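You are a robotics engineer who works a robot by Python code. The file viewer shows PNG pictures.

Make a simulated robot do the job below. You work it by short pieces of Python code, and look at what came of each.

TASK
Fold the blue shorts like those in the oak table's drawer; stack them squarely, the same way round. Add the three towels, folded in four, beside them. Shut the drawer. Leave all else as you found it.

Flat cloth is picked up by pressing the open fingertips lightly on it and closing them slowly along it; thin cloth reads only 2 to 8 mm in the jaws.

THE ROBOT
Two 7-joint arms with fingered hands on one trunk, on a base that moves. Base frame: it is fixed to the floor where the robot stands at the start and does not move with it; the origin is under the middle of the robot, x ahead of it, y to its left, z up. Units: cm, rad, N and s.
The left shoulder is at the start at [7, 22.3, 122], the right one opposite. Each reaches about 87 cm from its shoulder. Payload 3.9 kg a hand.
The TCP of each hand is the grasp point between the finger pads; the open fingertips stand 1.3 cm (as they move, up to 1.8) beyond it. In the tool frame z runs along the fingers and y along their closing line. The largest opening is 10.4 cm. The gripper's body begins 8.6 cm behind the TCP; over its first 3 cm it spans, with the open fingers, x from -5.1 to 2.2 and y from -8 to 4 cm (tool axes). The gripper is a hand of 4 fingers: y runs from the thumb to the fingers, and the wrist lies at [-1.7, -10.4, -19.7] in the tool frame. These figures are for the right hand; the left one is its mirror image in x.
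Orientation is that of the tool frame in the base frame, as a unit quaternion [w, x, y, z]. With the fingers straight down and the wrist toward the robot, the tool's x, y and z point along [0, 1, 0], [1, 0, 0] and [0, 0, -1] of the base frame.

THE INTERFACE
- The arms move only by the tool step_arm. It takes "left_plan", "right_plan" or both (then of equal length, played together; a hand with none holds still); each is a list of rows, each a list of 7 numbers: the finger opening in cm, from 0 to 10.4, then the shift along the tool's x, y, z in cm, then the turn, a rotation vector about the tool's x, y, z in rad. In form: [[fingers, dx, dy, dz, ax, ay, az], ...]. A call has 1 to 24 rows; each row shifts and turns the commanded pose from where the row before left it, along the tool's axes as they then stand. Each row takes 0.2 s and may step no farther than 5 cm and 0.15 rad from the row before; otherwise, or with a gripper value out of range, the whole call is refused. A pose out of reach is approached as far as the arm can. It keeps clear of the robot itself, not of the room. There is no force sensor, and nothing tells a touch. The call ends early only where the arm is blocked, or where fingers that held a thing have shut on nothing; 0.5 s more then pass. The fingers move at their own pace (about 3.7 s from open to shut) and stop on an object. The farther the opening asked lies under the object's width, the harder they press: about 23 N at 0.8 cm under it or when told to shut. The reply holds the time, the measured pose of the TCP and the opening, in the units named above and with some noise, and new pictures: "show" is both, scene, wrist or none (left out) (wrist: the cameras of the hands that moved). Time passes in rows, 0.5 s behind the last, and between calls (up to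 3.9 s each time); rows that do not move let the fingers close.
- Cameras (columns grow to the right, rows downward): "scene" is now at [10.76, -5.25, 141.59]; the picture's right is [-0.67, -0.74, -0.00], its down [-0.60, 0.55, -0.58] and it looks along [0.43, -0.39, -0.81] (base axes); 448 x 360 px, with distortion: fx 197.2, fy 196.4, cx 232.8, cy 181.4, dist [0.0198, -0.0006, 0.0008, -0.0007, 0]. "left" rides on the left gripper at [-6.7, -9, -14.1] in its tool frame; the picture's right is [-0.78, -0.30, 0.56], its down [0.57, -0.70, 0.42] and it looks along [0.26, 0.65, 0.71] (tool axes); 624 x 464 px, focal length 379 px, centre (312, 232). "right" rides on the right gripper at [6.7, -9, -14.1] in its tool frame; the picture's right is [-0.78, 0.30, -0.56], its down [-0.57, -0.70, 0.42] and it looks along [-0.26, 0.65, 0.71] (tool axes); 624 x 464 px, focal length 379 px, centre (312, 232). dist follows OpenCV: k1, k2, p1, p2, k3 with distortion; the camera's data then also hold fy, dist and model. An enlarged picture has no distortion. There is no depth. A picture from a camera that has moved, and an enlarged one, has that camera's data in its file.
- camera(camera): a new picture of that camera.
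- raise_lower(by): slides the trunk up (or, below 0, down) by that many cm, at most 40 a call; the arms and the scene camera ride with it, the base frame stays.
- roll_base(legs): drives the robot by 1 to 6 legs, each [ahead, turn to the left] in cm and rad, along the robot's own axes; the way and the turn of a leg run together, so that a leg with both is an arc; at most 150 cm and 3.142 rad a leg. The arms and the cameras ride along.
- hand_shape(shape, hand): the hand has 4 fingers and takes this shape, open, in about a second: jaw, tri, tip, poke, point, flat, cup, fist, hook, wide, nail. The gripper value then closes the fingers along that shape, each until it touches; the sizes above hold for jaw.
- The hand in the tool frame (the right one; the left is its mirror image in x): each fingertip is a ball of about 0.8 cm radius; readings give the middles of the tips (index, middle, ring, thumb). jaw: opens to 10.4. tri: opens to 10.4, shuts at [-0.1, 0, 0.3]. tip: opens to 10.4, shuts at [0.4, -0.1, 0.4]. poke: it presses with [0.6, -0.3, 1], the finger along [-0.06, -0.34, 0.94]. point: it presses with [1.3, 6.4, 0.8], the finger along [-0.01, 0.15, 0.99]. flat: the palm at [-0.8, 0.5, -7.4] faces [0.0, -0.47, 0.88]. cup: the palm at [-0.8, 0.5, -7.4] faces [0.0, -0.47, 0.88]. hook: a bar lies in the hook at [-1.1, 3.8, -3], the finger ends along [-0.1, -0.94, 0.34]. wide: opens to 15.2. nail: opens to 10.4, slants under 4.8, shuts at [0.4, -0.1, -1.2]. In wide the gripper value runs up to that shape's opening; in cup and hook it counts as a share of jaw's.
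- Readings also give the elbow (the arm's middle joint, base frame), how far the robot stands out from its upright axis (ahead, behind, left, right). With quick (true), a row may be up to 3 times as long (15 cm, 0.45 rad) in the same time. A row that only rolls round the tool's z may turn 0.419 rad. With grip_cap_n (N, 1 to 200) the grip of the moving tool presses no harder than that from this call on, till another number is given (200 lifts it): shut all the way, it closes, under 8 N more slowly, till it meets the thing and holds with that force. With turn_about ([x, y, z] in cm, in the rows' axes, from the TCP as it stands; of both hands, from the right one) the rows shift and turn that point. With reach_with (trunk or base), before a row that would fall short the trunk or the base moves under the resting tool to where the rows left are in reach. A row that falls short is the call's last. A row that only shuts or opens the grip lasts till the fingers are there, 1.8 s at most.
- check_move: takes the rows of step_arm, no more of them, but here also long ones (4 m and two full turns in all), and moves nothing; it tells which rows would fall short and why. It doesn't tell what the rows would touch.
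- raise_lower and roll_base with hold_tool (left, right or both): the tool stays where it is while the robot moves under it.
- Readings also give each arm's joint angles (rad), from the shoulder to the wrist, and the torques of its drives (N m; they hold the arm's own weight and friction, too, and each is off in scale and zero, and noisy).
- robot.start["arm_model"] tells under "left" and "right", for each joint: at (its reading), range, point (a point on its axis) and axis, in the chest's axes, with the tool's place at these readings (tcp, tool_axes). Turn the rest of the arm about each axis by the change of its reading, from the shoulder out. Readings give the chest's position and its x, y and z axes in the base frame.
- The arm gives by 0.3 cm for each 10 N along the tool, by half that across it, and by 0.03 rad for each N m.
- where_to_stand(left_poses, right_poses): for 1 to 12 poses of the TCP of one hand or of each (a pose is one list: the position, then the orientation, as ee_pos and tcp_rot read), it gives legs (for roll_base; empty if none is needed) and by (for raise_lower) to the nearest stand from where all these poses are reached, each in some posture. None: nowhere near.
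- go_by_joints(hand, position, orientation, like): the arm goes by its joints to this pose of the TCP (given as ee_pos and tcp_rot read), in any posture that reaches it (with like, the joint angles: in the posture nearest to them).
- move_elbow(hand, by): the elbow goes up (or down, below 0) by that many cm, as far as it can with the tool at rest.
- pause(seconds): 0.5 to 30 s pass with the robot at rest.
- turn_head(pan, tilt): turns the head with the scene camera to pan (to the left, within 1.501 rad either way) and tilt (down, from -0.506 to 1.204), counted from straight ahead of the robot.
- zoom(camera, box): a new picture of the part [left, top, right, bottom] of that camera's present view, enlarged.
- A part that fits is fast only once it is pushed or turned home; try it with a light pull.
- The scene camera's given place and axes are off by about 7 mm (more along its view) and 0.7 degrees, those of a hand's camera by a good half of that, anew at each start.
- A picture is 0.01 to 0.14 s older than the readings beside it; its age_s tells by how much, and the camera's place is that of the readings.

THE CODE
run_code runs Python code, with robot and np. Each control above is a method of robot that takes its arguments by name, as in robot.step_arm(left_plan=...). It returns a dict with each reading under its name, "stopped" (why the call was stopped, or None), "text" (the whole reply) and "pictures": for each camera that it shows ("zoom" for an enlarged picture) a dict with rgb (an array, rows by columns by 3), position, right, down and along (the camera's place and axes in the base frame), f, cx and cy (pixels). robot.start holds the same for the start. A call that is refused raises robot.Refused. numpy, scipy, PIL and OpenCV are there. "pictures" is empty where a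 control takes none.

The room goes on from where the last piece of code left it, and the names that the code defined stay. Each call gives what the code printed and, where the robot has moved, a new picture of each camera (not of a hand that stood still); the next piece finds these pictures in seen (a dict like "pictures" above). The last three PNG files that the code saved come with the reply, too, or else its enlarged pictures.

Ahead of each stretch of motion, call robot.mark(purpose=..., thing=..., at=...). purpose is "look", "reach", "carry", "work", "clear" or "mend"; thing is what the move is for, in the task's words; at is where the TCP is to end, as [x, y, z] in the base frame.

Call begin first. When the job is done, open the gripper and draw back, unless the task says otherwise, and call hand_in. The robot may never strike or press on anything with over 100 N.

Request:
begin()

```text
The code runs in /workdir/runs/start0.
time_s: 0.0
left_ee_pos: [44.03, -0.7, 90.91]
left_tcp_rot: [0.0, 0.706, 0.708, 0.001]
left_finger_gap: 10.37
left_shape: jaw
left_fingertips: [[-1.22, 5.84, 0.37], [1.15, 6.0, 0.33], [3.55, 6.03, -0.02], [-0.01, -5.96, 0.14]]
left_joint angles: [-0.023, -0.103, -0.81, 2.053, -0.527, -1.606, 0.627]
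left_joint torques: [7.13, -6.65, -1.02, 7.92, -1.12, 0.63, 0.01]
left_elbow: [8.41, 17.19, 93.39]
right_ee_pos: [35.51, -42.33, 90.1]
right_tcp_rot: [-0.001, 0.705, 0.709, -0.001]
right_finger_gap: 10.37
right_shape: jaw
right_fingertips: [[1.15, 5.84, 0.31], [-1.07, 5.94, 0.34], [-3.5, 5.92, 0.01], [-0.05, -6.01, 0.07]]
right_joint angles: [-0.838, 0.897, 0.377, 2.429, 0.798, -0.937, 0.286]
right_joint torques: [0.43, 6.32, 7.26, 4.63, -0.99, 0.83, 0.04]
right_elbow: [-10.0, -43.68, 110.8]
trunk travel left (down, up): [-67.3, 26.7]
robot x, y, heading: [0.13, -0.06, 0.003]
stands out: [52.0, 24.0, 28.0, 51.0]
chest position: [0.01, -0.02, 121.98]
chest axes: [[1.0, 0.0, -0.0001], [0.0, 1.0, 0.0002], [0.0001, -0.0002, 1.0]]
head pan, tilt: [-0.738, 0.948]
at 0 s; pictures: scene, right, left
```

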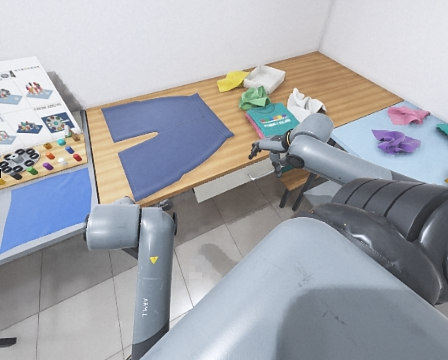

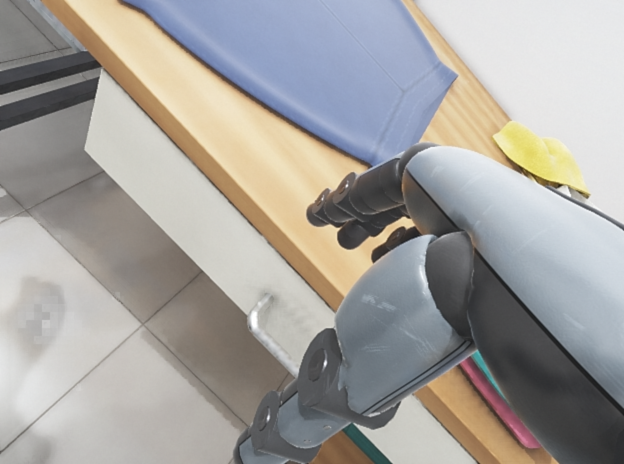

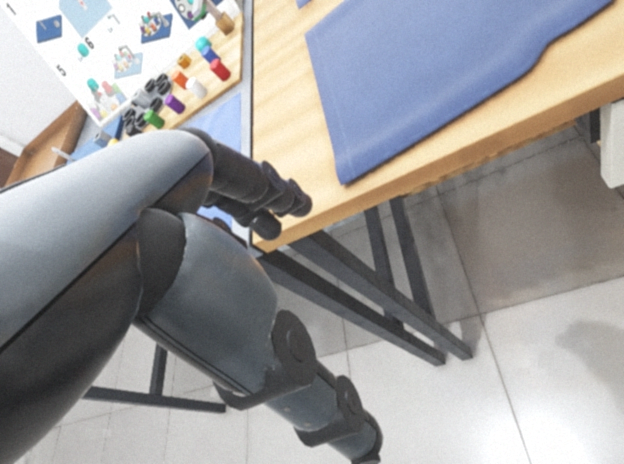

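```python
from PIL import Image
import cv2, os
print(robot.start.keys())
print(robot.start['text'])
print(robot.start['arm_model'])
def sv(p,name,scale=1):
    im=Image.fromarray(np.asarray(p['rgb']).astype(np.uint8))
    if scale!=1: im=im.resize((int(im.width*scale),int(im.height*scale)),Image.LANCZOS)
    im.save(name)
r=robot.camera(camera='scene')
p=r['pictures']['scene']; print({k:v for k,v in p.items() if k!='rgb'})
z1=robot.zoom(camera='scene',box=[70,40,260,220]); sv(z1['pictures']['zoom'],'a.png')
z2=robot.zoom(camera='scene',box=[190,30,380,210]); sv(z2['pictures']['zoom'],'b.png')
z3=robot.zoom(camera='scene',box=[300,60,448,200]); sv(z3['pictures']['zoom'],'c.png')
print({k:v for k,v in z1['pictures']['zoom'].items() if k!='rgb'}, z1['pictures']['zoom']['rgb'].shape)
```

```text
dict_keys(['stopped', 'text', 'time_s', 'left_ee_pos', 'left_tcp_rot', 'left_finger_gap', 'left_shape', 'left_fingertips', 'left_joint angles', 'left_joint torques', 'left_elbow', 'right_ee_pos', 'right_tcp_rot', 'right_finger_gap', 'right_shape', 'right_fingertips', 'right_joint angles', 'right_joint torques', 'right_elbow', 'trunk travel left (down, up)', 'robot x, y, heading', 'stands out', 'chest position', 'chest axes', 'head pan, tilt', 'pictures', 'arm_model'])
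time_s: 0.0
left_ee_pos: [44.03, -0.7, 90.91]
left_tcp_rot: [0.0, 0.706, 0.708, 0.001]
left_finger_gap: 10.37
left_shape: jaw
left_fingertips: [[-1.22, 5.84, 0.37], [1.15, 6.0, 0.33], [3.55, 6.03, -0.02], [-0.01, -5.96, 0.14]]
left_joint angles: [-0.023, -0.103, -0.81, 2.053, -0.527, -1.606, 0.627]
left_joint torques: [7.13, -6.65, -1.02, 7.92, -1.12, 0.63, 0.01]
left_elbow: [8.41, 17.19, 93.39]
right_ee_pos: [35.51, -42.33, 90.1]
right_tcp_rot: [-0.001, 0.705, 0.709, -0.001]
right_finger_gap: 10.37
right_shape: jaw
right_fingertips: [[1.15, 5.84, 0.31], [-1.07, 5.94, 0.34], [-3.5, 5.92, 0.01], [-0.05, -6.01, 0.07]]
right_joint angles: [-0.838, 0.897, 0.377, 2.429, 0.798, -0.937, 0.286]
right_joint torques: [0.43, 6.32, 7.26, 4.63, -0.99, 0.83, 0.04]
right_elbow: [-10.0, -43.68, 110.8]
trunk travel left (down, up): [-67.3, 26.7]
robot x, y, heading: [0.13, -0.06, 0.003]
stands out: [52.0, 24.0, 28.0, 51.0]
chest position: [0.01, -0.02, 121.98]
chest axes: [[1.0, 0.0, -0.0001], [0.0, 1.0, 0.0002], [0.0001, -0.0002, 1.0]]
head pan, tilt: [-0.738, 0.948]
{'left': {'at': [-0.02199, -0.1028, -0.80966, 2.05338, -0.52709, -1.60553, 0.62692], 'range': [[-1.15192, 2.96706], [-0.40143, 2.56563], [-2.56563, 2.56563], [0.03491, 2.51327], [-2.86234, 2.86234], [-2.00713, 2.00713], [-3.00197, 3.00197]], 'point': [[6.99, 15.37, 0.01], [6.95, 22.32, 0.0], [6.77, 21.43, -8.62], [8.44, 17.22, -28.58], [16.17, 9.56, -25.5], [33.55, 0.96, -11.4], [36.86, 0.97, -15.78]], 'axis': [[0.0, -0.9554, -0.2954], [0.9998, 0.0065, -0.0209], [0.0201, 0.1028, 0.9945], [-0.718, -0.6908, 0.0859], [-0.6257, 0.5863, -0.5145], [-0.4671, -0.8099, -0.3549], [-0.6027, -0.002, 0.798]], 'slides': [False, False, False, False, False, False, False], 'tcp': [44.02, -0.68, -31.04], 'tool_axes': [[-0.0013, 1.0, 0.0015],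 [1.0, 0.0013, 0.0011], [0.0011, 0.0015, -1.0]]}, 'right': {'at': [-0.83723, 0.89658, 0.37751, 2.42915, 0.79692, -0.93724, 0.28623], 'range': [[-1.15192, 2.96706], [-0.40143, 2.56563], [-2.56563, 2.56563], [0.03491, 2.51327], [-2.86234, 2.86234], [-2.00713, 2.00713], [-3.00197, 3.00197]], 'point': [[6.99, -15.34, 0.01], [5.47, -22.09, 0.66], [0.14, -28.16, -2.49], [-9.99, -43.69, -11.14], [1.17, -43.54, -12.95], [25.13, -44.04, -12.16], [28.43, -44.02, -16.57]], 'axis': [[0.0, -0.9553, 0.2957], [-0.6696, 0.2196, 0.7095], [-0.6145, -0.7004, -0.3631], [0.1411, -0.5503, 0.823], [0.9724, 0.233, -0.0109], [0.2314, -0.9581, 0.169], [0.599, 0.0035, -0.8007]], 'slides': [False, False, False, False, False, False, False], 'tcp': [35.5, -42.3, -31.86], 'tool_axes': [[-0.0056, 1.0, 0.0002], [1.0, 0.0056, -0.0035], [-0.0035, 0.0002, -1.0]]}}
{'position': array([ 10.76,  -5.25, 141.59]), 'right': array([-6.724e-01, -7.402e-01, -1.000e-04]), 'down': array([-0.6008,  0.5458, -0.5841]), 'along': array([ 0.4324, -0.3927, -0.8117]), 'f': 197.2, 'cx': 232.8, 'cy': 181.4, 'fy': 196.4, 'dist': array([ 0.0198, -0.0006,  0.0008, -0.0007,  0.    ]), 'model': 'radial', 'age_s': 0.047}
{'position': array([ 10.76,  -5.25, 141.59]), 'right': array([-6.724e-01, -7.402e-01, -1.000e-04]), 'down': array([-0.6008,  0.5458, -0.5841]), 'along': array([ 0.4324, -0.3927, -0.8117]), 'f': 393.7, 'cx': 356.8, 'cy': 281.1, 'age_s': 0.047} (358, 448, 3)
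at 0 s; pictures: a.png, b.png, c.png
```

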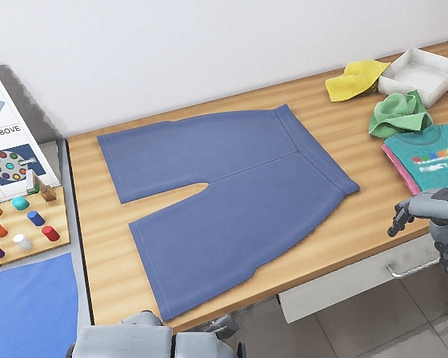

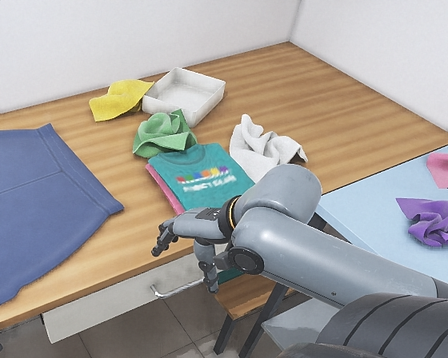

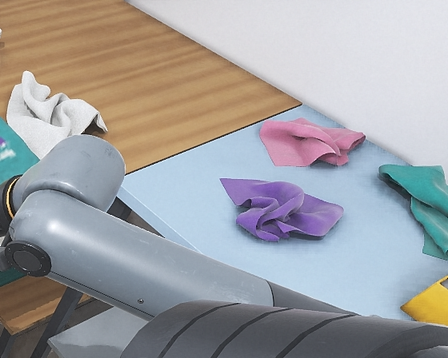

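```python
z1=robot.zoom(camera='scene',box=[210,55,290,119]); sv(z1['pictures']['zoom'],'a.png',2)
z2=robot.zoom(camera='scene',box=[245,80,335,152]); sv(z2['pictures']['zoom'],'b.png',2)
z3=robot.zoom(camera='scene',box=[185,135,325,235]); sv(z3['pictures']['zoom'],'c.png',2)
```

```text
at 0 s; pictures: a.png, b.png, c.png
```

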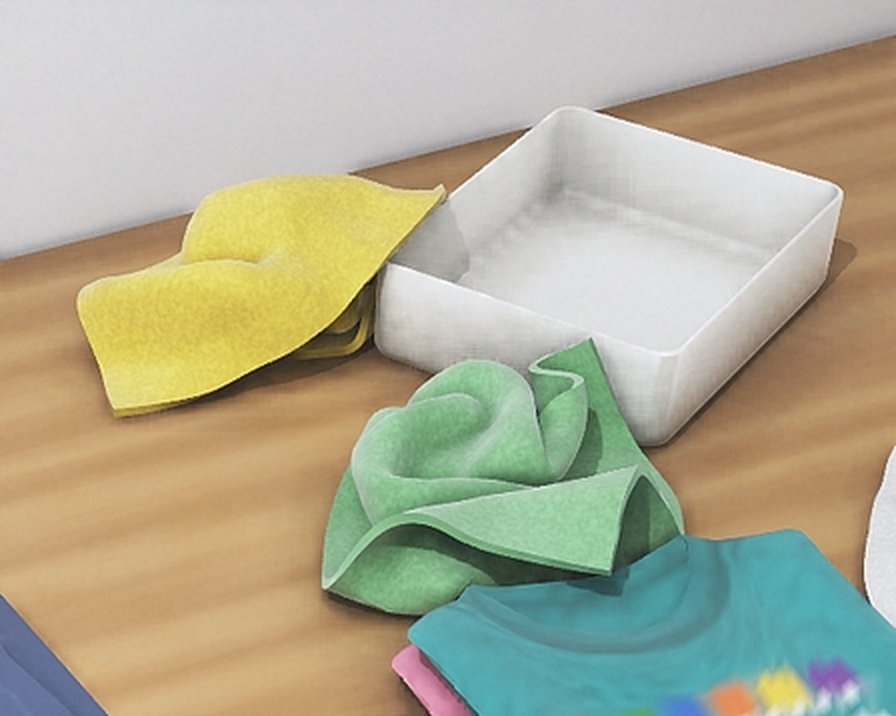

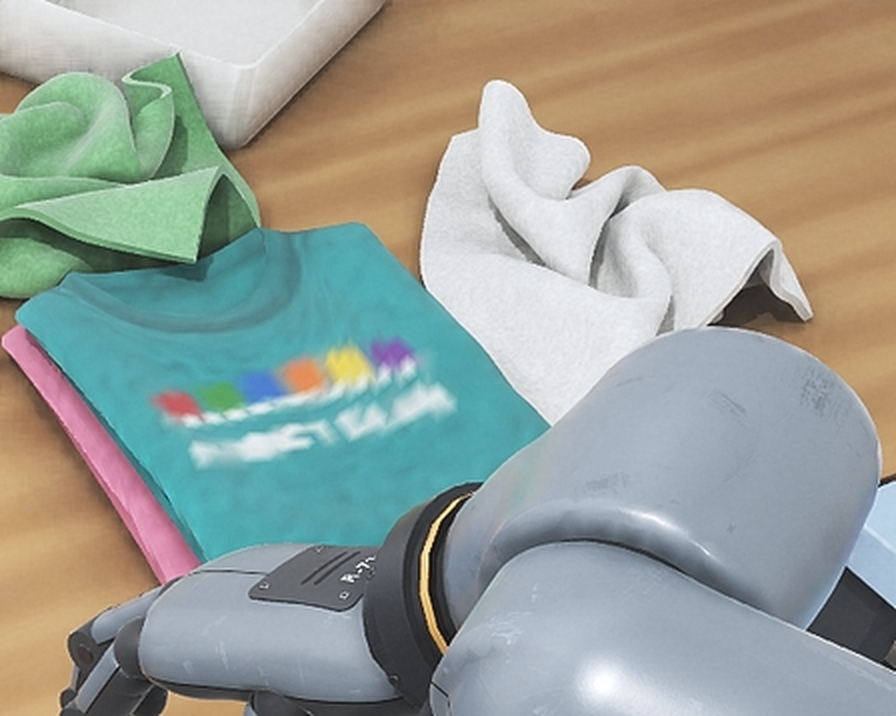

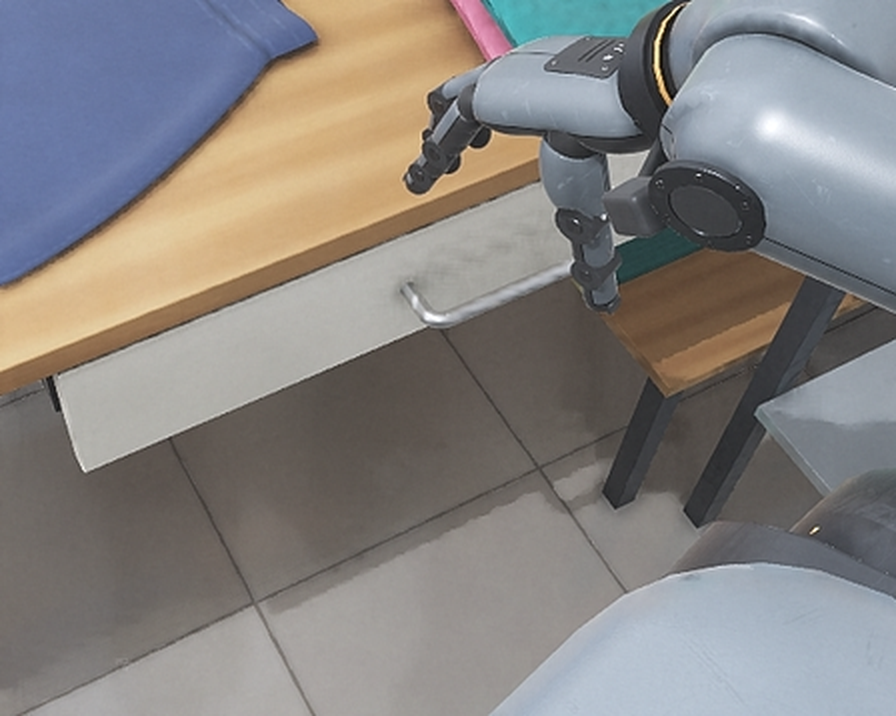

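```python
from scipy.spatial.transform import Rotation as Rot, Slerp
np.set_printoptions(precision=2,suppress=True,linewidth=160)
def ray(p,u,v):
    fx=p['f']; fy=p.get('fy',fx)
    if 'dist' in p and p['dist'] is not None:
        K=np.array([[fx,0,p['cx']],[0,fy,p['cy']],[0,0,1.]])
        x,y=cv2.undistortPoints(np.array([[[u,v]]],float),K,np.array(p['dist'],float))[0,0]
    else: x,y=(u-p['cx'])/fx,(v-p['cy'])/fy
    d=np.array(p['along'])+x*np.array(p['right'])+y*np.array(p['down'])
    return np.array(p['position'],float),d/np.linalg.norm(d)
def hit(p,u,v,z,ax=2):
    o,d=ray(p,u,v); return o+d*(z-o[ax])/d[ax]
def tri(*obs):
    A=np.zeros((3,3)); b=np.zeros(3); rs=[ray(*o) for o in obs]
    for o,d in rs:
        M=np.eye(3)-np.outer(d,d); A+=M; b+=M@o
    X=np.linalg.solve(A,b)
    return X,[float(np.linalg.norm(np.cross(X-o,d)).round(2)) for o,d in rs]
def proj(p,X):
    X=np.asarray(X,float); q=X-np.array(p['position'])
    z=q@np.array(p['along']); x=q@np.array(p['right'])/z; y=q@np.array(p['down'])/z
    if 'dist' in p and p['dist'] is not None:
        k1,k2,p1,p2,k3=p['dist']; r2=x*x+y*y; s=1+k1*r2+k2*r2*r2+k3*r2**3
        x,y=x*s+2*p1*x*y+p2*(r2+2*x*x), y*s+p1*(r2+2*y*y)+2*p2*x*y
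    return np.stack([p['f']*x+p['cx'],p.get('fy',p['f'])*y+p['cy']],-1)
def cam(c): return robot.camera(camera=c)['pictures'][c]
def zm(c,box): return robot.zoom(camera=c,box=[int(b) for b in box])['pictures']['zoom']
def ortho(ps,x0,x1,y0,y1,z,s=10,grid=10,name=None):
    # top view: up = +x, left = +y
    if isinstance(ps,dict): ps=[ps]
    xs=np.arange(x1,x0,-1/s); ys=np.arange(y1,y0,-1/s)
    X,Y=np.meshgrid(xs,ys,indexing='ij'); P=np.stack([X,Y,np.full_like(X,z)],-1)
    out=np.zeros(X.shape+(3,),np.uint8)
    for p in ps:
        uv=proj(p,P).astype(np.float32); h,w=p['rgb'].shape[:2]
        im=cv2.remap(np.ascontiguousarray(p['rgb']).astype(np.uint8),uv[...,0],uv[...,1],cv2.INTER_CUBIC)
        m=(uv[...,0]>=0)&(uv[...,0]<=w-1)&(uv[...,1]>=0)&(uv[...,1]<=h-1)&((P-p['position'])@p['along']>0)
        out[m]=im[m]
    raw=out.copy()
    if grid:
        ov=out.copy()
        for x in np.arange(np.ceil(x0/grid)*grid,x1,grid):
            r_=int(round((x1-x)*s)); cv2.line(ov,(0,r_),(out.shape[1],r_),(255,0,0),1)
        for y in np.arange(np.ceil(y0/grid)*grid,y1,grid):
            c_=int(round((y1-y)*s)); cv2.line(ov,(c_,0),(c_,out.shape[0]),(255,0,0),1)
        out=cv2.addWeighted(ov,0.35,out,0.65,0)
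        for x in np.arange(np.ceil(x0/grid)*grid,x1,grid):
            r_=int(round((x1-x)*s)); cv2.putText(out,'%g'%x,(2,r_-2),0,0.45,(255,0,0),1)
        for y in np.arange(np.ceil(y0/grid)*grid,y1,grid):
            c_=int(round((y1-y)*s)); cv2.putText(out,'%g'%y,(c_+2,12),0,0.45,(255,0,0),1)
    if name: Image.fromarray(out).save(name)
    return raw
S0=cam('scene'); L0=cam('left'); R0=cam('right')
sv(L0,'a.png',1.5); sv(R0,'b.png',1.5)
Z0=zm('scene',[85,80,245,208]); sv(Z0,'c.png',2)
print(L0['position'],R0['position'])
```

```text
[ 34.99  -7.36 104.87] [ 26.54 -35.58 104.23]
at 0 s; pictures: a.png, b.png, c.png
```

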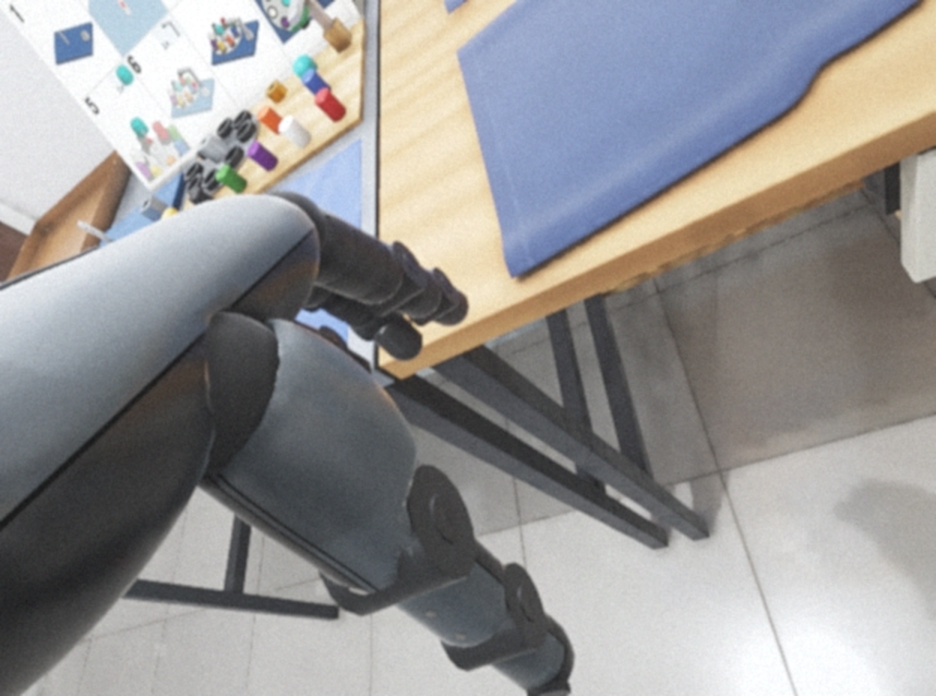

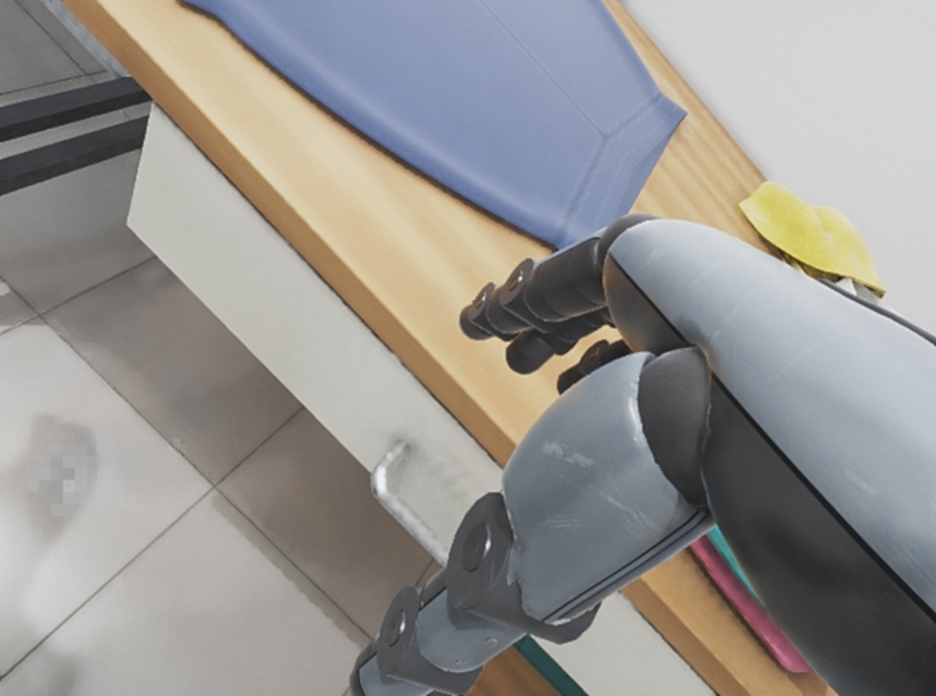

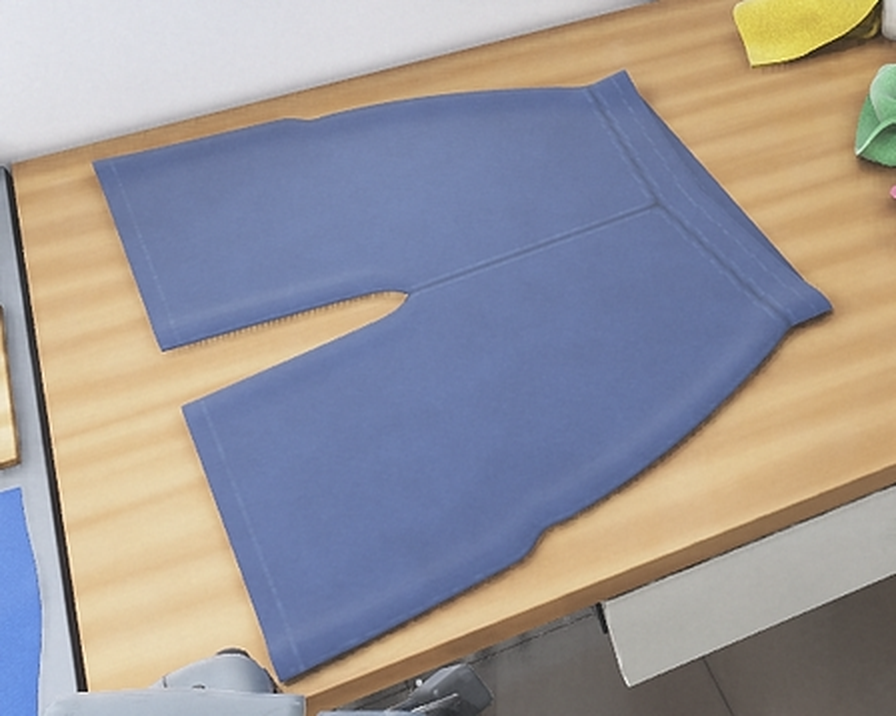

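```python
print(tri((Z0,281/2,682/2),(L0,513/1.5,277/1.5)))
print(tri((Z0,182/2,407/2),(L0,458/1.5,51/1.5)))
print(tri((Z0,626/2,70/2),(R0,686/1.5,114/1.5)))
print(tri((Z0,657/2,205/2),(R0,606/1.5,138/1.5)))
print('drawer bl',tri((Z0,630/2,686/2),(R0,127/1.5,223/1.5),(L0,912/1.5,281/1.5)))
print('drawer tl',tri((Z0,603/2,603/2),(R0,153/1.5,102/1.5),(L0,902/1.5,160/1.5)))
Z3=z3['pictures']['zoom']
print('handle root',tri((Z3,408/2,287/2),(R0,402/1.5,445/1.5)))
print('handle bend',tri((Z3,432/2,321/2),(R0,378/1.5,485/1.5)))
ortho([S0],-40,130,-150,70,75,s=5,name='a.png');
```

```text
(array([57.88, -3.25, 82.55]), [0.25, 0.25])
(array([87.63, -8.55, 80.13]), [0.3, 0.3])
(array([ 98.09, -58.22,  82.62]), [1.15, 1.15])
(array([ 81.32, -49.3 ,  81.06]), [0.79, 0.79])
drawer bl (array([ 52.62, -22.35,  65.38]), [0.8, 0.79, 0.62])
drawer tl (array([ 52.97, -22.16,  76.87]), [0.85, 0.78, 0.62])
handle root (array([ 44.24, -45.12,  74.65]), [0.49, 0.49])
handle bend (array([ 41.74, -45.09,  73.47]), [0.46, 0.46])
at 0 s; pictures: a.png
```

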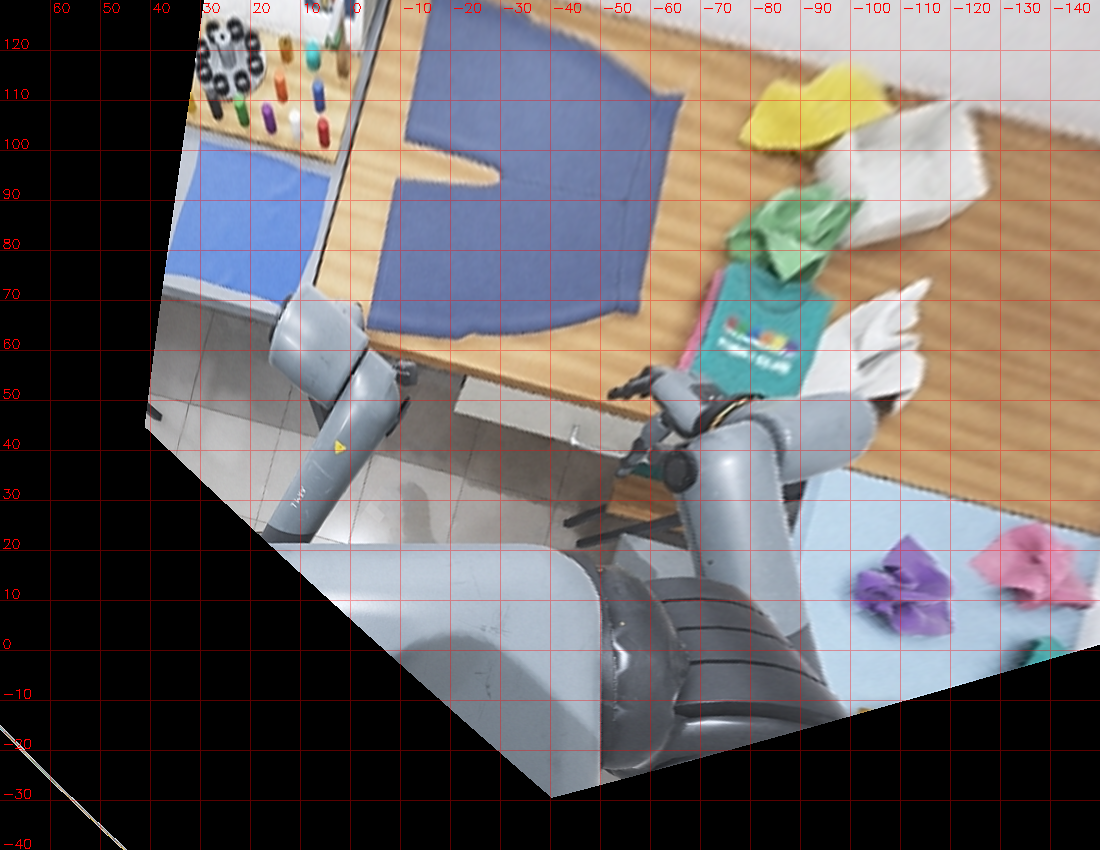

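```python
ortho([S0],-20,130,-150,50,81.3,s=5,name='a.png');
robot.mark(purpose='look',thing='room beside the oak table',at=[35.5,-42.3,90.1])
r=robot.turn_head(pan=-1.3,tilt=0.8); S1=r['pictures']['scene']; sv(S1,'b.png',2)
print(r['text'])
```

```text
time_s: 1.4
left_ee_pos: [44.03, -0.71, 90.91]
left_tcp_rot: [0.0, 0.706, 0.708, 0.001]
left_finger_gap: 10.37
left_shape: jaw
left_fingertips: [[-1.22, 5.84, 0.37], [1.15, 6.0, 0.33], [3.55, 6.03, -0.02], [-0.01, -5.96, 0.14]]
left_joint angles: [-0.023, -0.103, -0.81, 2.053, -0.527, -1.606, 0.627]
left_joint torques: [7.0, -6.46, -1.26, 7.78, -1.12, 0.61, 0.02]
left_elbow: [8.41, 17.19, 93.39]
right_ee_pos: [35.51, -42.33, 90.09]
right_tcp_rot: [-0.001, 0.705, 0.709, -0.001]
right_finger_gap: 10.37
right_shape: jaw
right_fingertips: [[1.15, 5.84, 0.31], [-1.07, 5.94, 0.34], [-3.5, 5.92, 0.01], [-0.05, -6.01, 0.07]]
right_joint angles: [-0.838, 0.897, 0.377, 2.429, 0.798, -0.937, 0.286]
right_joint torques: [0.52, 6.18, 7.29, 4.68, -1.0, 0.85, 0.03]
right_elbow: [-10.0, -43.68, 110.8]
trunk travel left (down, up): [-67.3, 26.7]
robot x, y, heading: [0.13, -0.06, 0.003]
stands out: [52.0, 24.0, 28.0, 51.0]
chest position: [0.01, -0.02, 121.98]
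chest axes: [[1.0, 0.0, -0.0001], [0.0, 1.0, 0.0002], [0.0001, -0.0002, 1.0]]
head pan, tilt: [-1.299, 0.801]
at 1 s; pictures: scene, a.png, b.png
```

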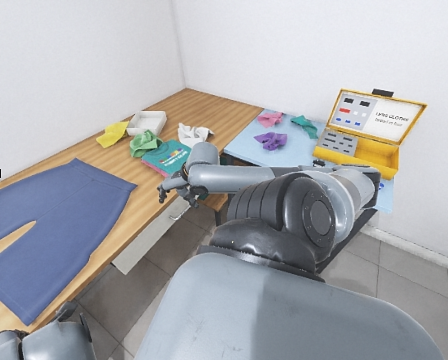

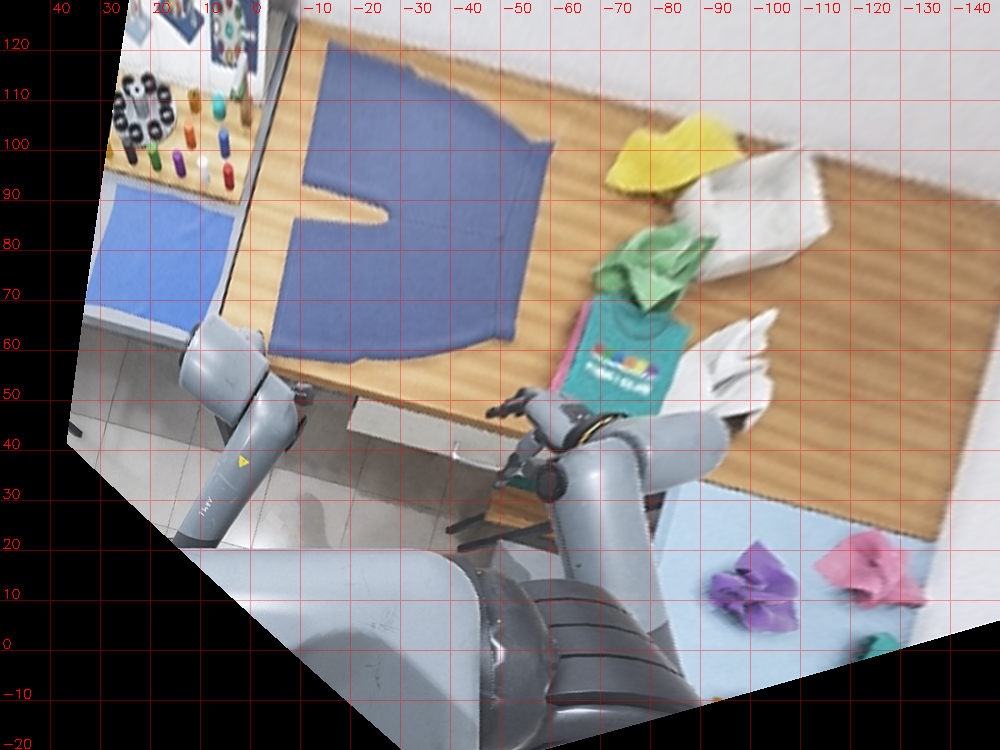

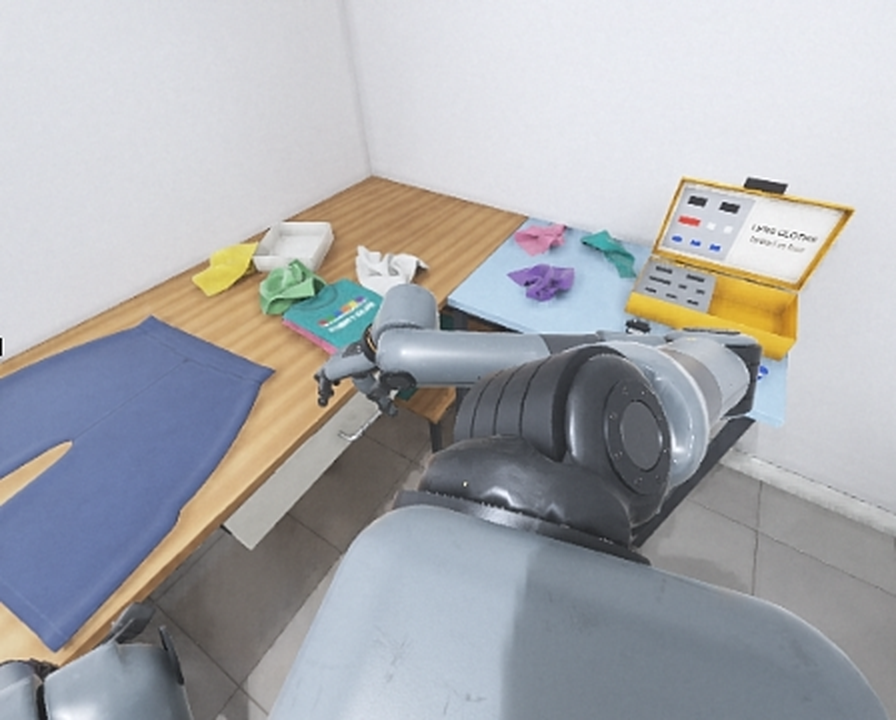

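```python
z=zm('scene',[320,85,430,173]); sv(z,'a.png',1.5)
z=zm('scene',[150,130,290,242]); sv(z,'b.png',2); Z4=z
# table edges
for nm,p,pts in [('front R',R0,[(100/1.5,2/1.5),(516/1.5,446/1.5),(800/1.5,690/1.5)]),('front L',L0,[(383/1.5,368/1.5),(935/1.5,112/1.5)])]:
    for q in pts: print(nm,hit(p,*q,81.3))
def quat(R):
    q=Rot.from_matrix(R).as_quat(); return [float(q[3]),float(q[0]),float(q[1]),float(q[2])]
def Rq(q): return Rot.from_quat([q[1],q[2],q[3],q[0]]).as_matrix()
RD=np.array([[0,1,0],[1,0,0],[0,0,-1.]])
def Rz(a): return Rot.from_rotvec([0,0,a]).as_matrix()
def Ry(a): return Rot.from_rotvec([0,a,0]).as_matrix()
def Rx(a): return Rot.from_rotvec([a,0,0]).as_matrix()
th=-0.256
for tilt in (0,0.4,0.8):
    R=Rz(th)@Ry(-tilt)@RD
    r=robot.where_to_stand(left_poses=[[119,-17,82]+quat(R)],right_poses=[[100,-58,82]+quat(R)]); print(tilt,r['text'])
for xx in (95,100,105,110,115):
    r=robot.where_to_stand(left_poses=[[xx,-17,82]+quat(Rz(th)@RD)]); print(xx,r['text'])
```

```text
front R [ 51.13 -19.03  81.3 ]
front R [ 43.66 -48.74  81.3 ]
front R [ 40.93 -73.23  81.3 ]
front L [59.48  7.41 81.3 ]
front L [ 51.58 -21.73  81.3 ]
0 legs: [[0.0, -0.405], [57.12, 0.0], [0.0, 0.405]]
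by: -20.0
0.4 legs: [[0.0, -0.405], [57.12, 0.0], [0.0, 0.405]]
by: 0.0
0.8 legs: [[0.0, -0.464], [50.31, 0.0], [0.0, 0.464]]
by: -20.0
95 legs: [[0.0, -0.644], [37.5, 0.0], [0.0, 0.644]]
by: -10.0
100 legs: [[0.0, -0.541], [43.73, 0.0], [0.0, 0.541]]
by: 0.0
105 legs: [[0.0, -0.464], [50.31, 0.0], [0.0, 0.464]]
by: 0.0
110 legs: [[0.0, -0.464], [50.31, 0.0], [0.0, 0.464]]
by: -10.0
115 legs: [[0.0, -0.405], [57.12, 0.0], [0.0, 0.405]]
by: 0.0
at 1 s; pictures: scene, a.png, b.png
```

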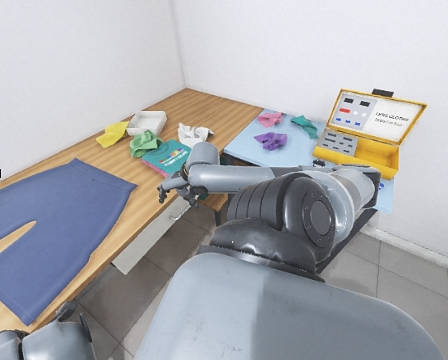

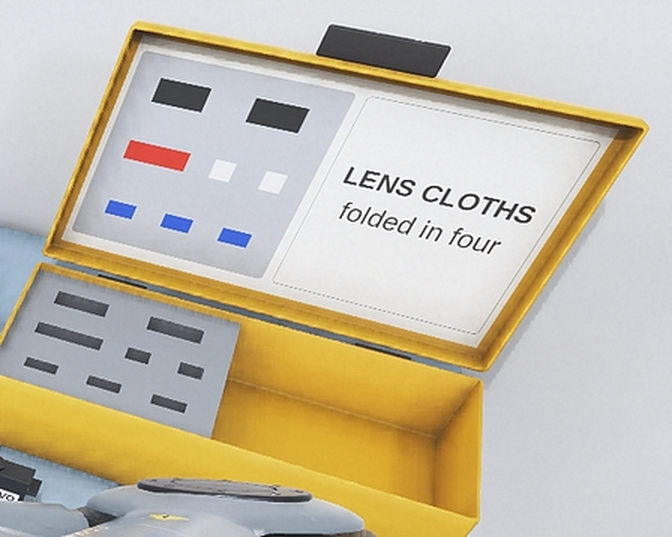

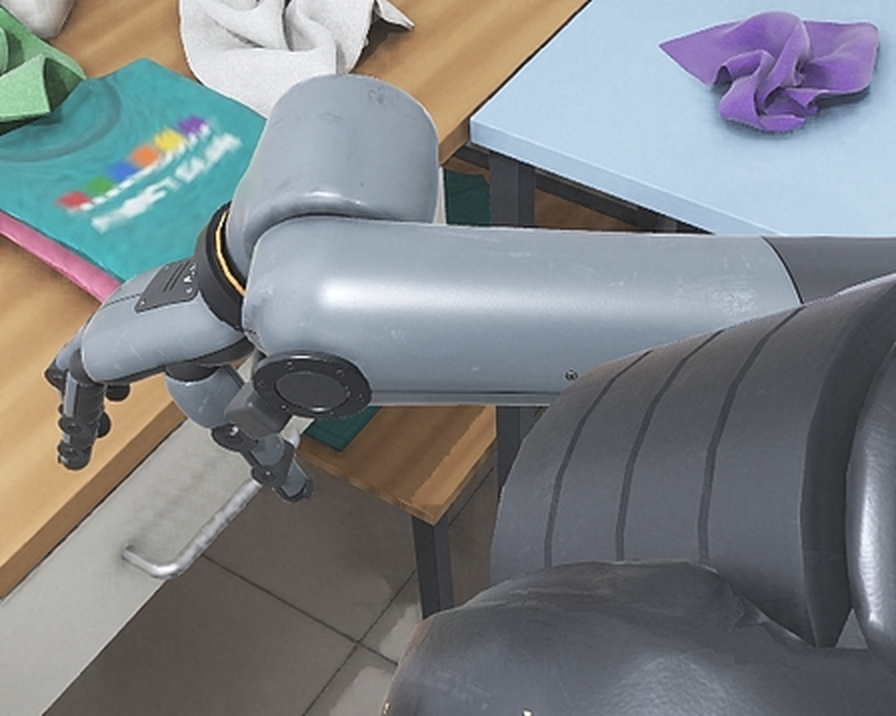

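```python
from scipy.interpolate import PchipInterpolator
TH=-0.258; O=np.array([59.5,7.4,0.]); RT=Rz(TH); ZT=81.3
def W(p): return O+np.asarray(p,float)@RT.T      # table frame -> base frame
def T(p): return (np.asarray(p,float)-O)@RT
def tcam(p):
    q=dict(p); q['position']=T(p['position'])
    for k in ('right','down','along'): q[k]=np.array(p[k])@RT
    return q
def ori(yaw=0,lean=0,roll=0):
    # table frame; lean 0: fingers straight down, lean>0: fingers point ahead (along yaw)
    return Rz(yaw)@Ry(-lean)@Rx(roll)@RD
state={}; cmd={}; grip={'left':10.4,'right':10.4}; LOG=[]
def upd(r):
    for k in r:
        if k not in ('pictures','text'): state[k]=r[k]
    return r
def meas(h): return T(state[h+'_ee_pos']), RT.T@Rq(state[h+'_tcp_rot'])
def sync(*hs):
    for h in hs or ('left','right'): cmd[h]=meas(h)
upd(robot.start); upd(r) if 'left_ee_pos' in r else None; sync()
def ang(A,B): return np.linalg.norm(Rot.from_matrix(A.T@B).as_rotvec())
def plan(wp,v=4.0,w=0.13,ease=True,lin=False,start=None):
    hs=list(wp); n=len(wp[hs[0]]); K={}
    for h in hs:
        s0=(start or cmd)[h]; k=[(s0[0],s0[1],grip[h])]
        for q in wp[h]:
            q=tuple(q)+(None,)*(3-len(q))
            k.append((k[-1][0] if q[0] is None else np.array(q[0],float),k[-1][1] if q[1] is None else q[1],k[-1][2] if q[2] is None else q[2]))
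        K[h]=k
    vs=np.broadcast_to(v,(n,))
    c=[max(0.3,*[max(np.linalg.norm(K[h][i+1][0]-K[h][i][0])/vs[i],ang(K[h][i][1],K[h][i+1][1])/w) for h in hs]) for i in range(n)]
    s=np.r_[0,np.cumsum(c)]; N=int(np.ceil(s[-1]+(1 if ease and s[-1]>2.5 else 0)-1e-6))
    while True:
        wt=np.ones(N)
        if ease and N>=4: wt[0]=wt[-1]=0.5
        t=np.minimum(np.cumsum(wt)/wt.sum()*s[-1],s[-1]); out={}; ok=True
        for h in hs:
            P=np.array([k[0] for k in K[h]])
            ps=np.stack([np.interp(t,s,P[:,j]) for j in range(3)],1) if (lin or n==1) else PchipInterpolator(s,P)(t)
            Rs=Slerp(s,Rot.from_matrix([k[1] for k in K[h]]))(t).as_matrix()
            gs=[K[h][int(min(n,max(1,np.searchsorted(s,tt-1e-9))))][2] for tt in t]
            out[h]=list(zip(ps,Rs,gs)); pp,RR=K[h][0][:2]
            for p_,R_,g_ in out[h]:
                if np.linalg.norm(p_-pp)>4.95 or ang(RR,R_)>0.148: ok=False
                pp,RR=p_,R_
        if ok: return out
        N+=1
def rows(h,seq,start=None):
    pp,RR=start or cmd[h]; o=[]
    for p_,R_,g_ in seq:
        o.append([float(g_)]+[float(x) for x in RR.T@(p_-pp)]+[float(x) for x in Rot.from_matrix(RR.T@R_).as_rotvec()]); pp,RR=p_,R_
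    return o
def status(*hs):
    for h in hs or ('left','right'):
        p,R=meas(h); print(h,'at',p,'err',p-cmd[h][0],'aerr %.3f'%ang(R,cmd[h][1]),'gap',state[h+'_finger_gap'],'q',np.array(state[h+'_joint angles']),'tq',np.array(state[h+'_joint torques']))
def play(pl,quiet=False,**kw):
    hs=list(pl); N=len(pl[hs[0]]); nc=int(np.ceil(N/24)); sz=int(np.ceil(N/nc))
    for i in range(0,N,sz):
        a={h+'_plan':rows(h,pl[h][i:i+sz]) for h in hs}
        r=upd(robot.step_arm(**a,**kw)); LOG.append(r['text'])
        for h in hs:
            q=pl[h][min(i+sz,N)-1]; cmd[h]=(q[0],q[1]); grip[h]=q[2]
        if r['stopped']:
            print('STOPPED',r['stopped']); status(*hs); sync(*hs); raise RuntimeError('stopped: '+str(r['stopped']))
        ex=[l for l in r['text'].split('\n') if l.split(':')[0] not in r]
        if ex: print('note:',ex)
    if not quiet: status(*hs)
    return r
def wpd(L,R):
    d={}
    if L is not None: d['left']=L
    if R is not None: d['right']=R
    return d
def go(L=None,R=None,v=4.0,w=0.13,ease=True,lin=False,**kw): return play(plan(wpd(L,R),v,w,ease,lin),**kw)
def chk(L=None,R=None,**kw):
    pl=plan(wpd(L,R),**kw); N=len(list(pl.values())[0]); idx=np.unique(np.linspace(0,N-1,min(N,24)).round().astype(int))
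    r=robot.check_move(**{h+'_plan':rows(h,[pl[h][i] for i in idx]) for h in pl}); print(N,'rows;',r['text']); return r
def mark(purpose,thing,p): robot.mark(purpose=purpose,thing=thing,at=[float(x) for x in W(p)])
def C(c): return tcam(cam(c))
def Zm(c,box): return tcam(zm(c,box))
def bpose():
    x,y,h=state['robot x, y, heading']; p=T([x,y,0]); return np.array([p[0],p[1],h-TH])
status(); print(bpose())
tR0=tcam(R0); tZ3=tcam(Z3); tZ4=tcam(Z4); tL0=tcam(L0); tZ0=tcam(Z0)
for uf in (0.5,1.5):
    print(uf,hit(tR0,402/1.5,445/1.5,uf,0),hit(tZ3,408/2,287/2,uf,0),hit(tZ4,127/2,552/2,uf,0))
for zh in (71,72):
    print(zh,hit(tR0,378/1.5,485/1.5,zh),hit(tR0,440/1.5,555/1.5,zh),hit(tZ4,165/2,572/2,zh),hit(tZ4,250/2,492/2,zh),hit(tZ4,297/2,437/2,zh))
RH=ori(0,np.radians(62))
chk(R=[([-12,-61,77],RH,5),([-2.5,-61,71.5],RH,5),([-34,-61,71.5],RH,5)])
```

```text
left at [-12.89 -11.78  90.91] err [0. 0. 0.] aerr 0.000 gap 10.37 q [-0.02 -0.1  -0.81  2.05 -0.53 -1.61  0.63] tq [ 7.13 -6.65 -1.02  7.92 -1.12  0.63  0.01]
right at [-10.51 -54.21  90.1 ] err [0. 0. 0.] aerr 0.000 gap 10.37 q [-0.84  0.9   0.38  2.43  0.8  -0.94  0.29] tq [ 0.43  6.32  7.26  4.63 -0.99  0.83  0.04]
[-55.5  -22.36   0.26]
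0.5 [  0.5  -55.23  70.85] [  0.5  -55.68  72.66] [  0.5  -55.99  72.62]
1.5 [  1.5  -55.48  69.29] [  1.5  -56.38  71.11] [  1.5  -56.57  71.13]
71 [ -2.97 -55.76  71.  ] [ -3.23 -61.89  71.  ] [ -1.72 -56.71  71.  ] [ -2.39 -64.78  71.  ] [ -2.18 -70.44  71.  ]
72 [ -3.51 -55.59  72.  ] [ -3.76 -61.53  72.  ] [ -2.34 -56.32  72.  ] [ -3.01 -64.28  72.  ] [ -2.8  -69.86  72.  ]
35 rows; every row is in reach
right fingertips at the last pose, as now bent (base frame): [[14.3, -42.5, 76.6], [13.8, -44.8, 76.6], [12.8, -47.0, 76.7], [8.4, -42.2, 66.2]]
at 1 s; pictures: scene
```

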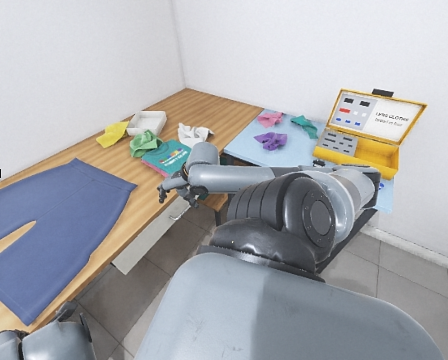

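```python
mark('reach','drawer handle',[-11,-61.7,76.3])
r=upd(robot.turn_head(pan=-0.9,tilt=1.05))
go(R=[([-11,-61.7,76.3],RH,5)])
R1=C('right'); S2=C('scene')
u,v=proj(S2,[-4,-62,73]); Z5=Zm('scene',[u-45,v-36,u+45,v+36]); sv(Z5,'a.png',2); sv(R1,'b.png',1.5)
```

```text
right at [-11.   -61.67  76.3 ] err [0.   0.03 0.  ] aerr 0.006 gap 5.02 q [-0.7   0.43 -0.04  1.54  0.55  0.87 -0.04] tq [-2.63  6.09  4.81  5.41 -0.53  1.14  0.02]
at 5 s; pictures: scene, right, a.png, b.png
```

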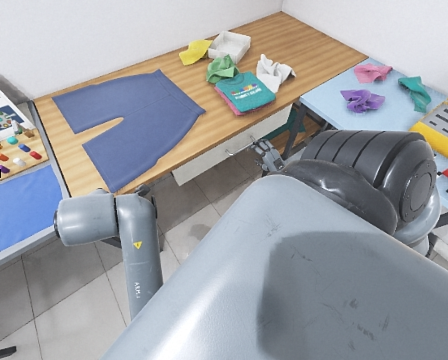

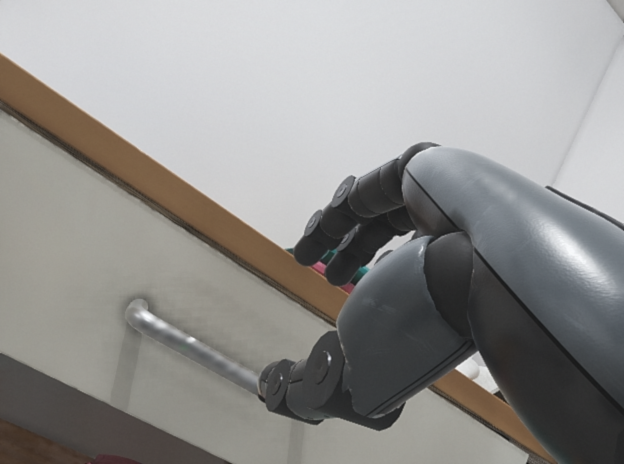

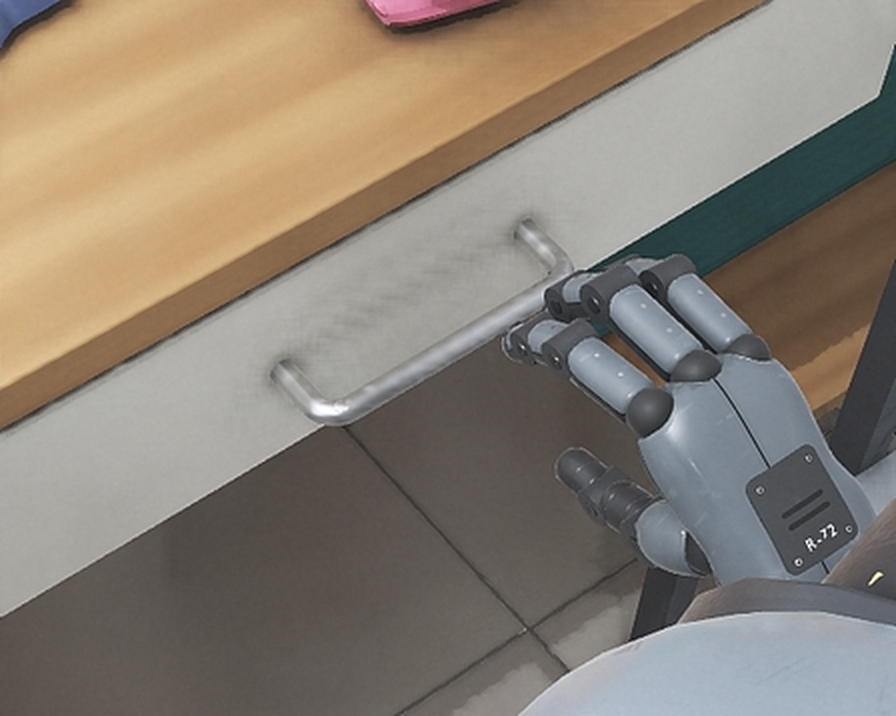

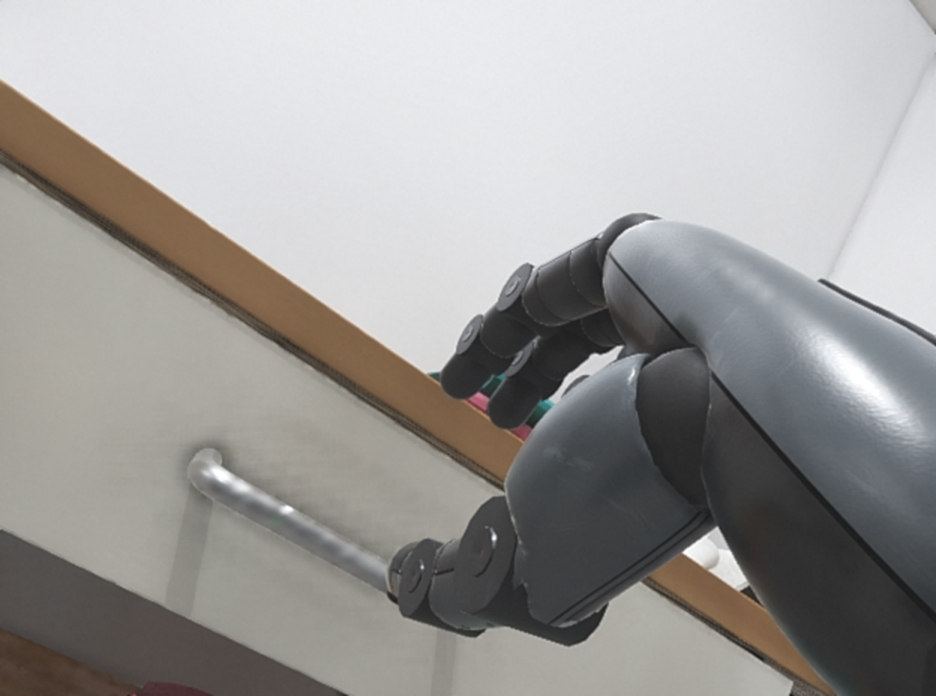

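```python
print('root',tri((tR0,402/1.5,445/1.5),(R1,207/1.5,461/1.5)),tri((Z5,282/2,368/2),(R1,207/1.5,461/1.5)))
def plane_of(p,a,b):
    o,d1=ray(p,*a); o,d2=ray(p,*b); n=np.cross(d1,d2); n/=np.linalg.norm(n); return n,n@o
def line_at(pl1,pl2,vs):
    return [np.linalg.solve(np.array([pl1[0],pl2[0],[0,1,0]]),[pl1[1],pl2[1],v]) for v in vs]
b1=plane_of(R1,(225/1.5,488/1.5),(380/1.5,571/1.5))
print('bar',line_at(b1,plane_of(tR0,(390/1.5,500/1.5),(440/1.5,553/1.5)),[-57,-62]),line_at(b1,plane_of(Z5,(355/2,403/2),(540/2,297/2)),[-57,-68]))
e1=plane_of(R1,(0,81/1.5),(505/1.5,437/1.5))
print('edge',line_at(e1,plane_of(tR0,(100/1.5,2/1.5),(516/1.5,446/1.5)),[-35,-60]),line_at(e1,plane_of(Z5,(0,388/2),(700/2,0)),[-45,-70]))
print(hit(Z5,282/2,368/2,71.8),hit(Z5,527/2,230/2,71.8),hit(Z5,325/2,415/2,71.8),hit(Z5,565/2,272/2,71.8))
p,R=meas('right')
for t in state['right_fingertips']: print(proj(Z5,p+R@t)*2,proj(R1,p+R@t)*1.5)
```

```text
root (array([  0.6 , -55.32,  70.71]), [0.06, 0.06]) (array([  1.4 , -55.93,  70.86]), [0.59, 0.59])
bar [array([ -2.94, -57.  ,  70.73]), array([ -3.08, -62.  ,  70.91])] [array([ -1.73, -57.  ,  70.52]), array([ -2.21, -68.  ,  70.94])]
edge [array([  0.42, -35.  ,  79.35]), array([  0.67, -60.  ,  79.4 ])] [array([  1.64, -45.  ,  79.54]), array([  1.57, -70.  ,  79.54])]
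[  0.98 -56.16  71.8 ] [  0.74 -70.11  71.8 ] [ -2.28 -56.14  71.8 ] [ -2.29 -69.88  71.8 ]
[514.83 362.88] [469.5  373.72]
[556.56 334.68] [517.88 407.33]
[602.04 313.89] [567.83 434.38]
[572.24 484.91] [430.52 569.5 ]
at 5 s; pictures: none, as the robot has not moved
```

```python
print(state['right_fingertips'])
G=np.array([-2.4,-61.6,70.6])
mark('reach','drawer handle',G)
go(R=[(G-4*RH[:,2],RH,3.5),(G,RH,3.5)],v=[2.5,1.5])
def shut(hs,g=0.0,n=1,**kw):
    if isinstance(hs,str): hs=[hs]
    return play({h:[(cmd[h][0],cmd[h][1],g)]*n for h in hs},**kw)
shut('right')
print(state['right_fingertips'])
R2=C('right'); sv(R2,'b.png',1.5)
u,v=proj(S2,[-4,-62,73]); Z6=Zm('scene',[u-45,v-36,u+45,v+36]); sv(Z6,'a.png',2)
```

```text
[[1.06, 3.19, 0.38], [-1.17, 3.27, 0.41], [-3.22, 3.25, -0.03], [-0.02, -3.41, 0.32]]
right at [ -2.41 -61.56  70.61] err [-0.01  0.04  0.01] aerr 0.007 gap 3.62 q [-0.33  0.45 -0.12  1.09  0.58  0.95  0.  ] tq [ 2.67  6.86  4.1   4.24 -0.49  1.27  0.09]
right at [ -2.13 -61.56  70.38] err [ 0.27  0.04 -0.22] aerr 0.005 gap 0.35 q [-0.32  0.45 -0.12  1.08  0.58  0.95  0.01] tq [ 1.27  7.77  4.22  4.55 -0.53  2.23  0.15]
[[0.69, 0.77, 0.38], [-1.2, 0.83, 0.29], [-2.99, 1.09, 0.02], [-0.02, -0.57, 0.1]]
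at 9 s; pictures: scene, right, b.png, a.png
```

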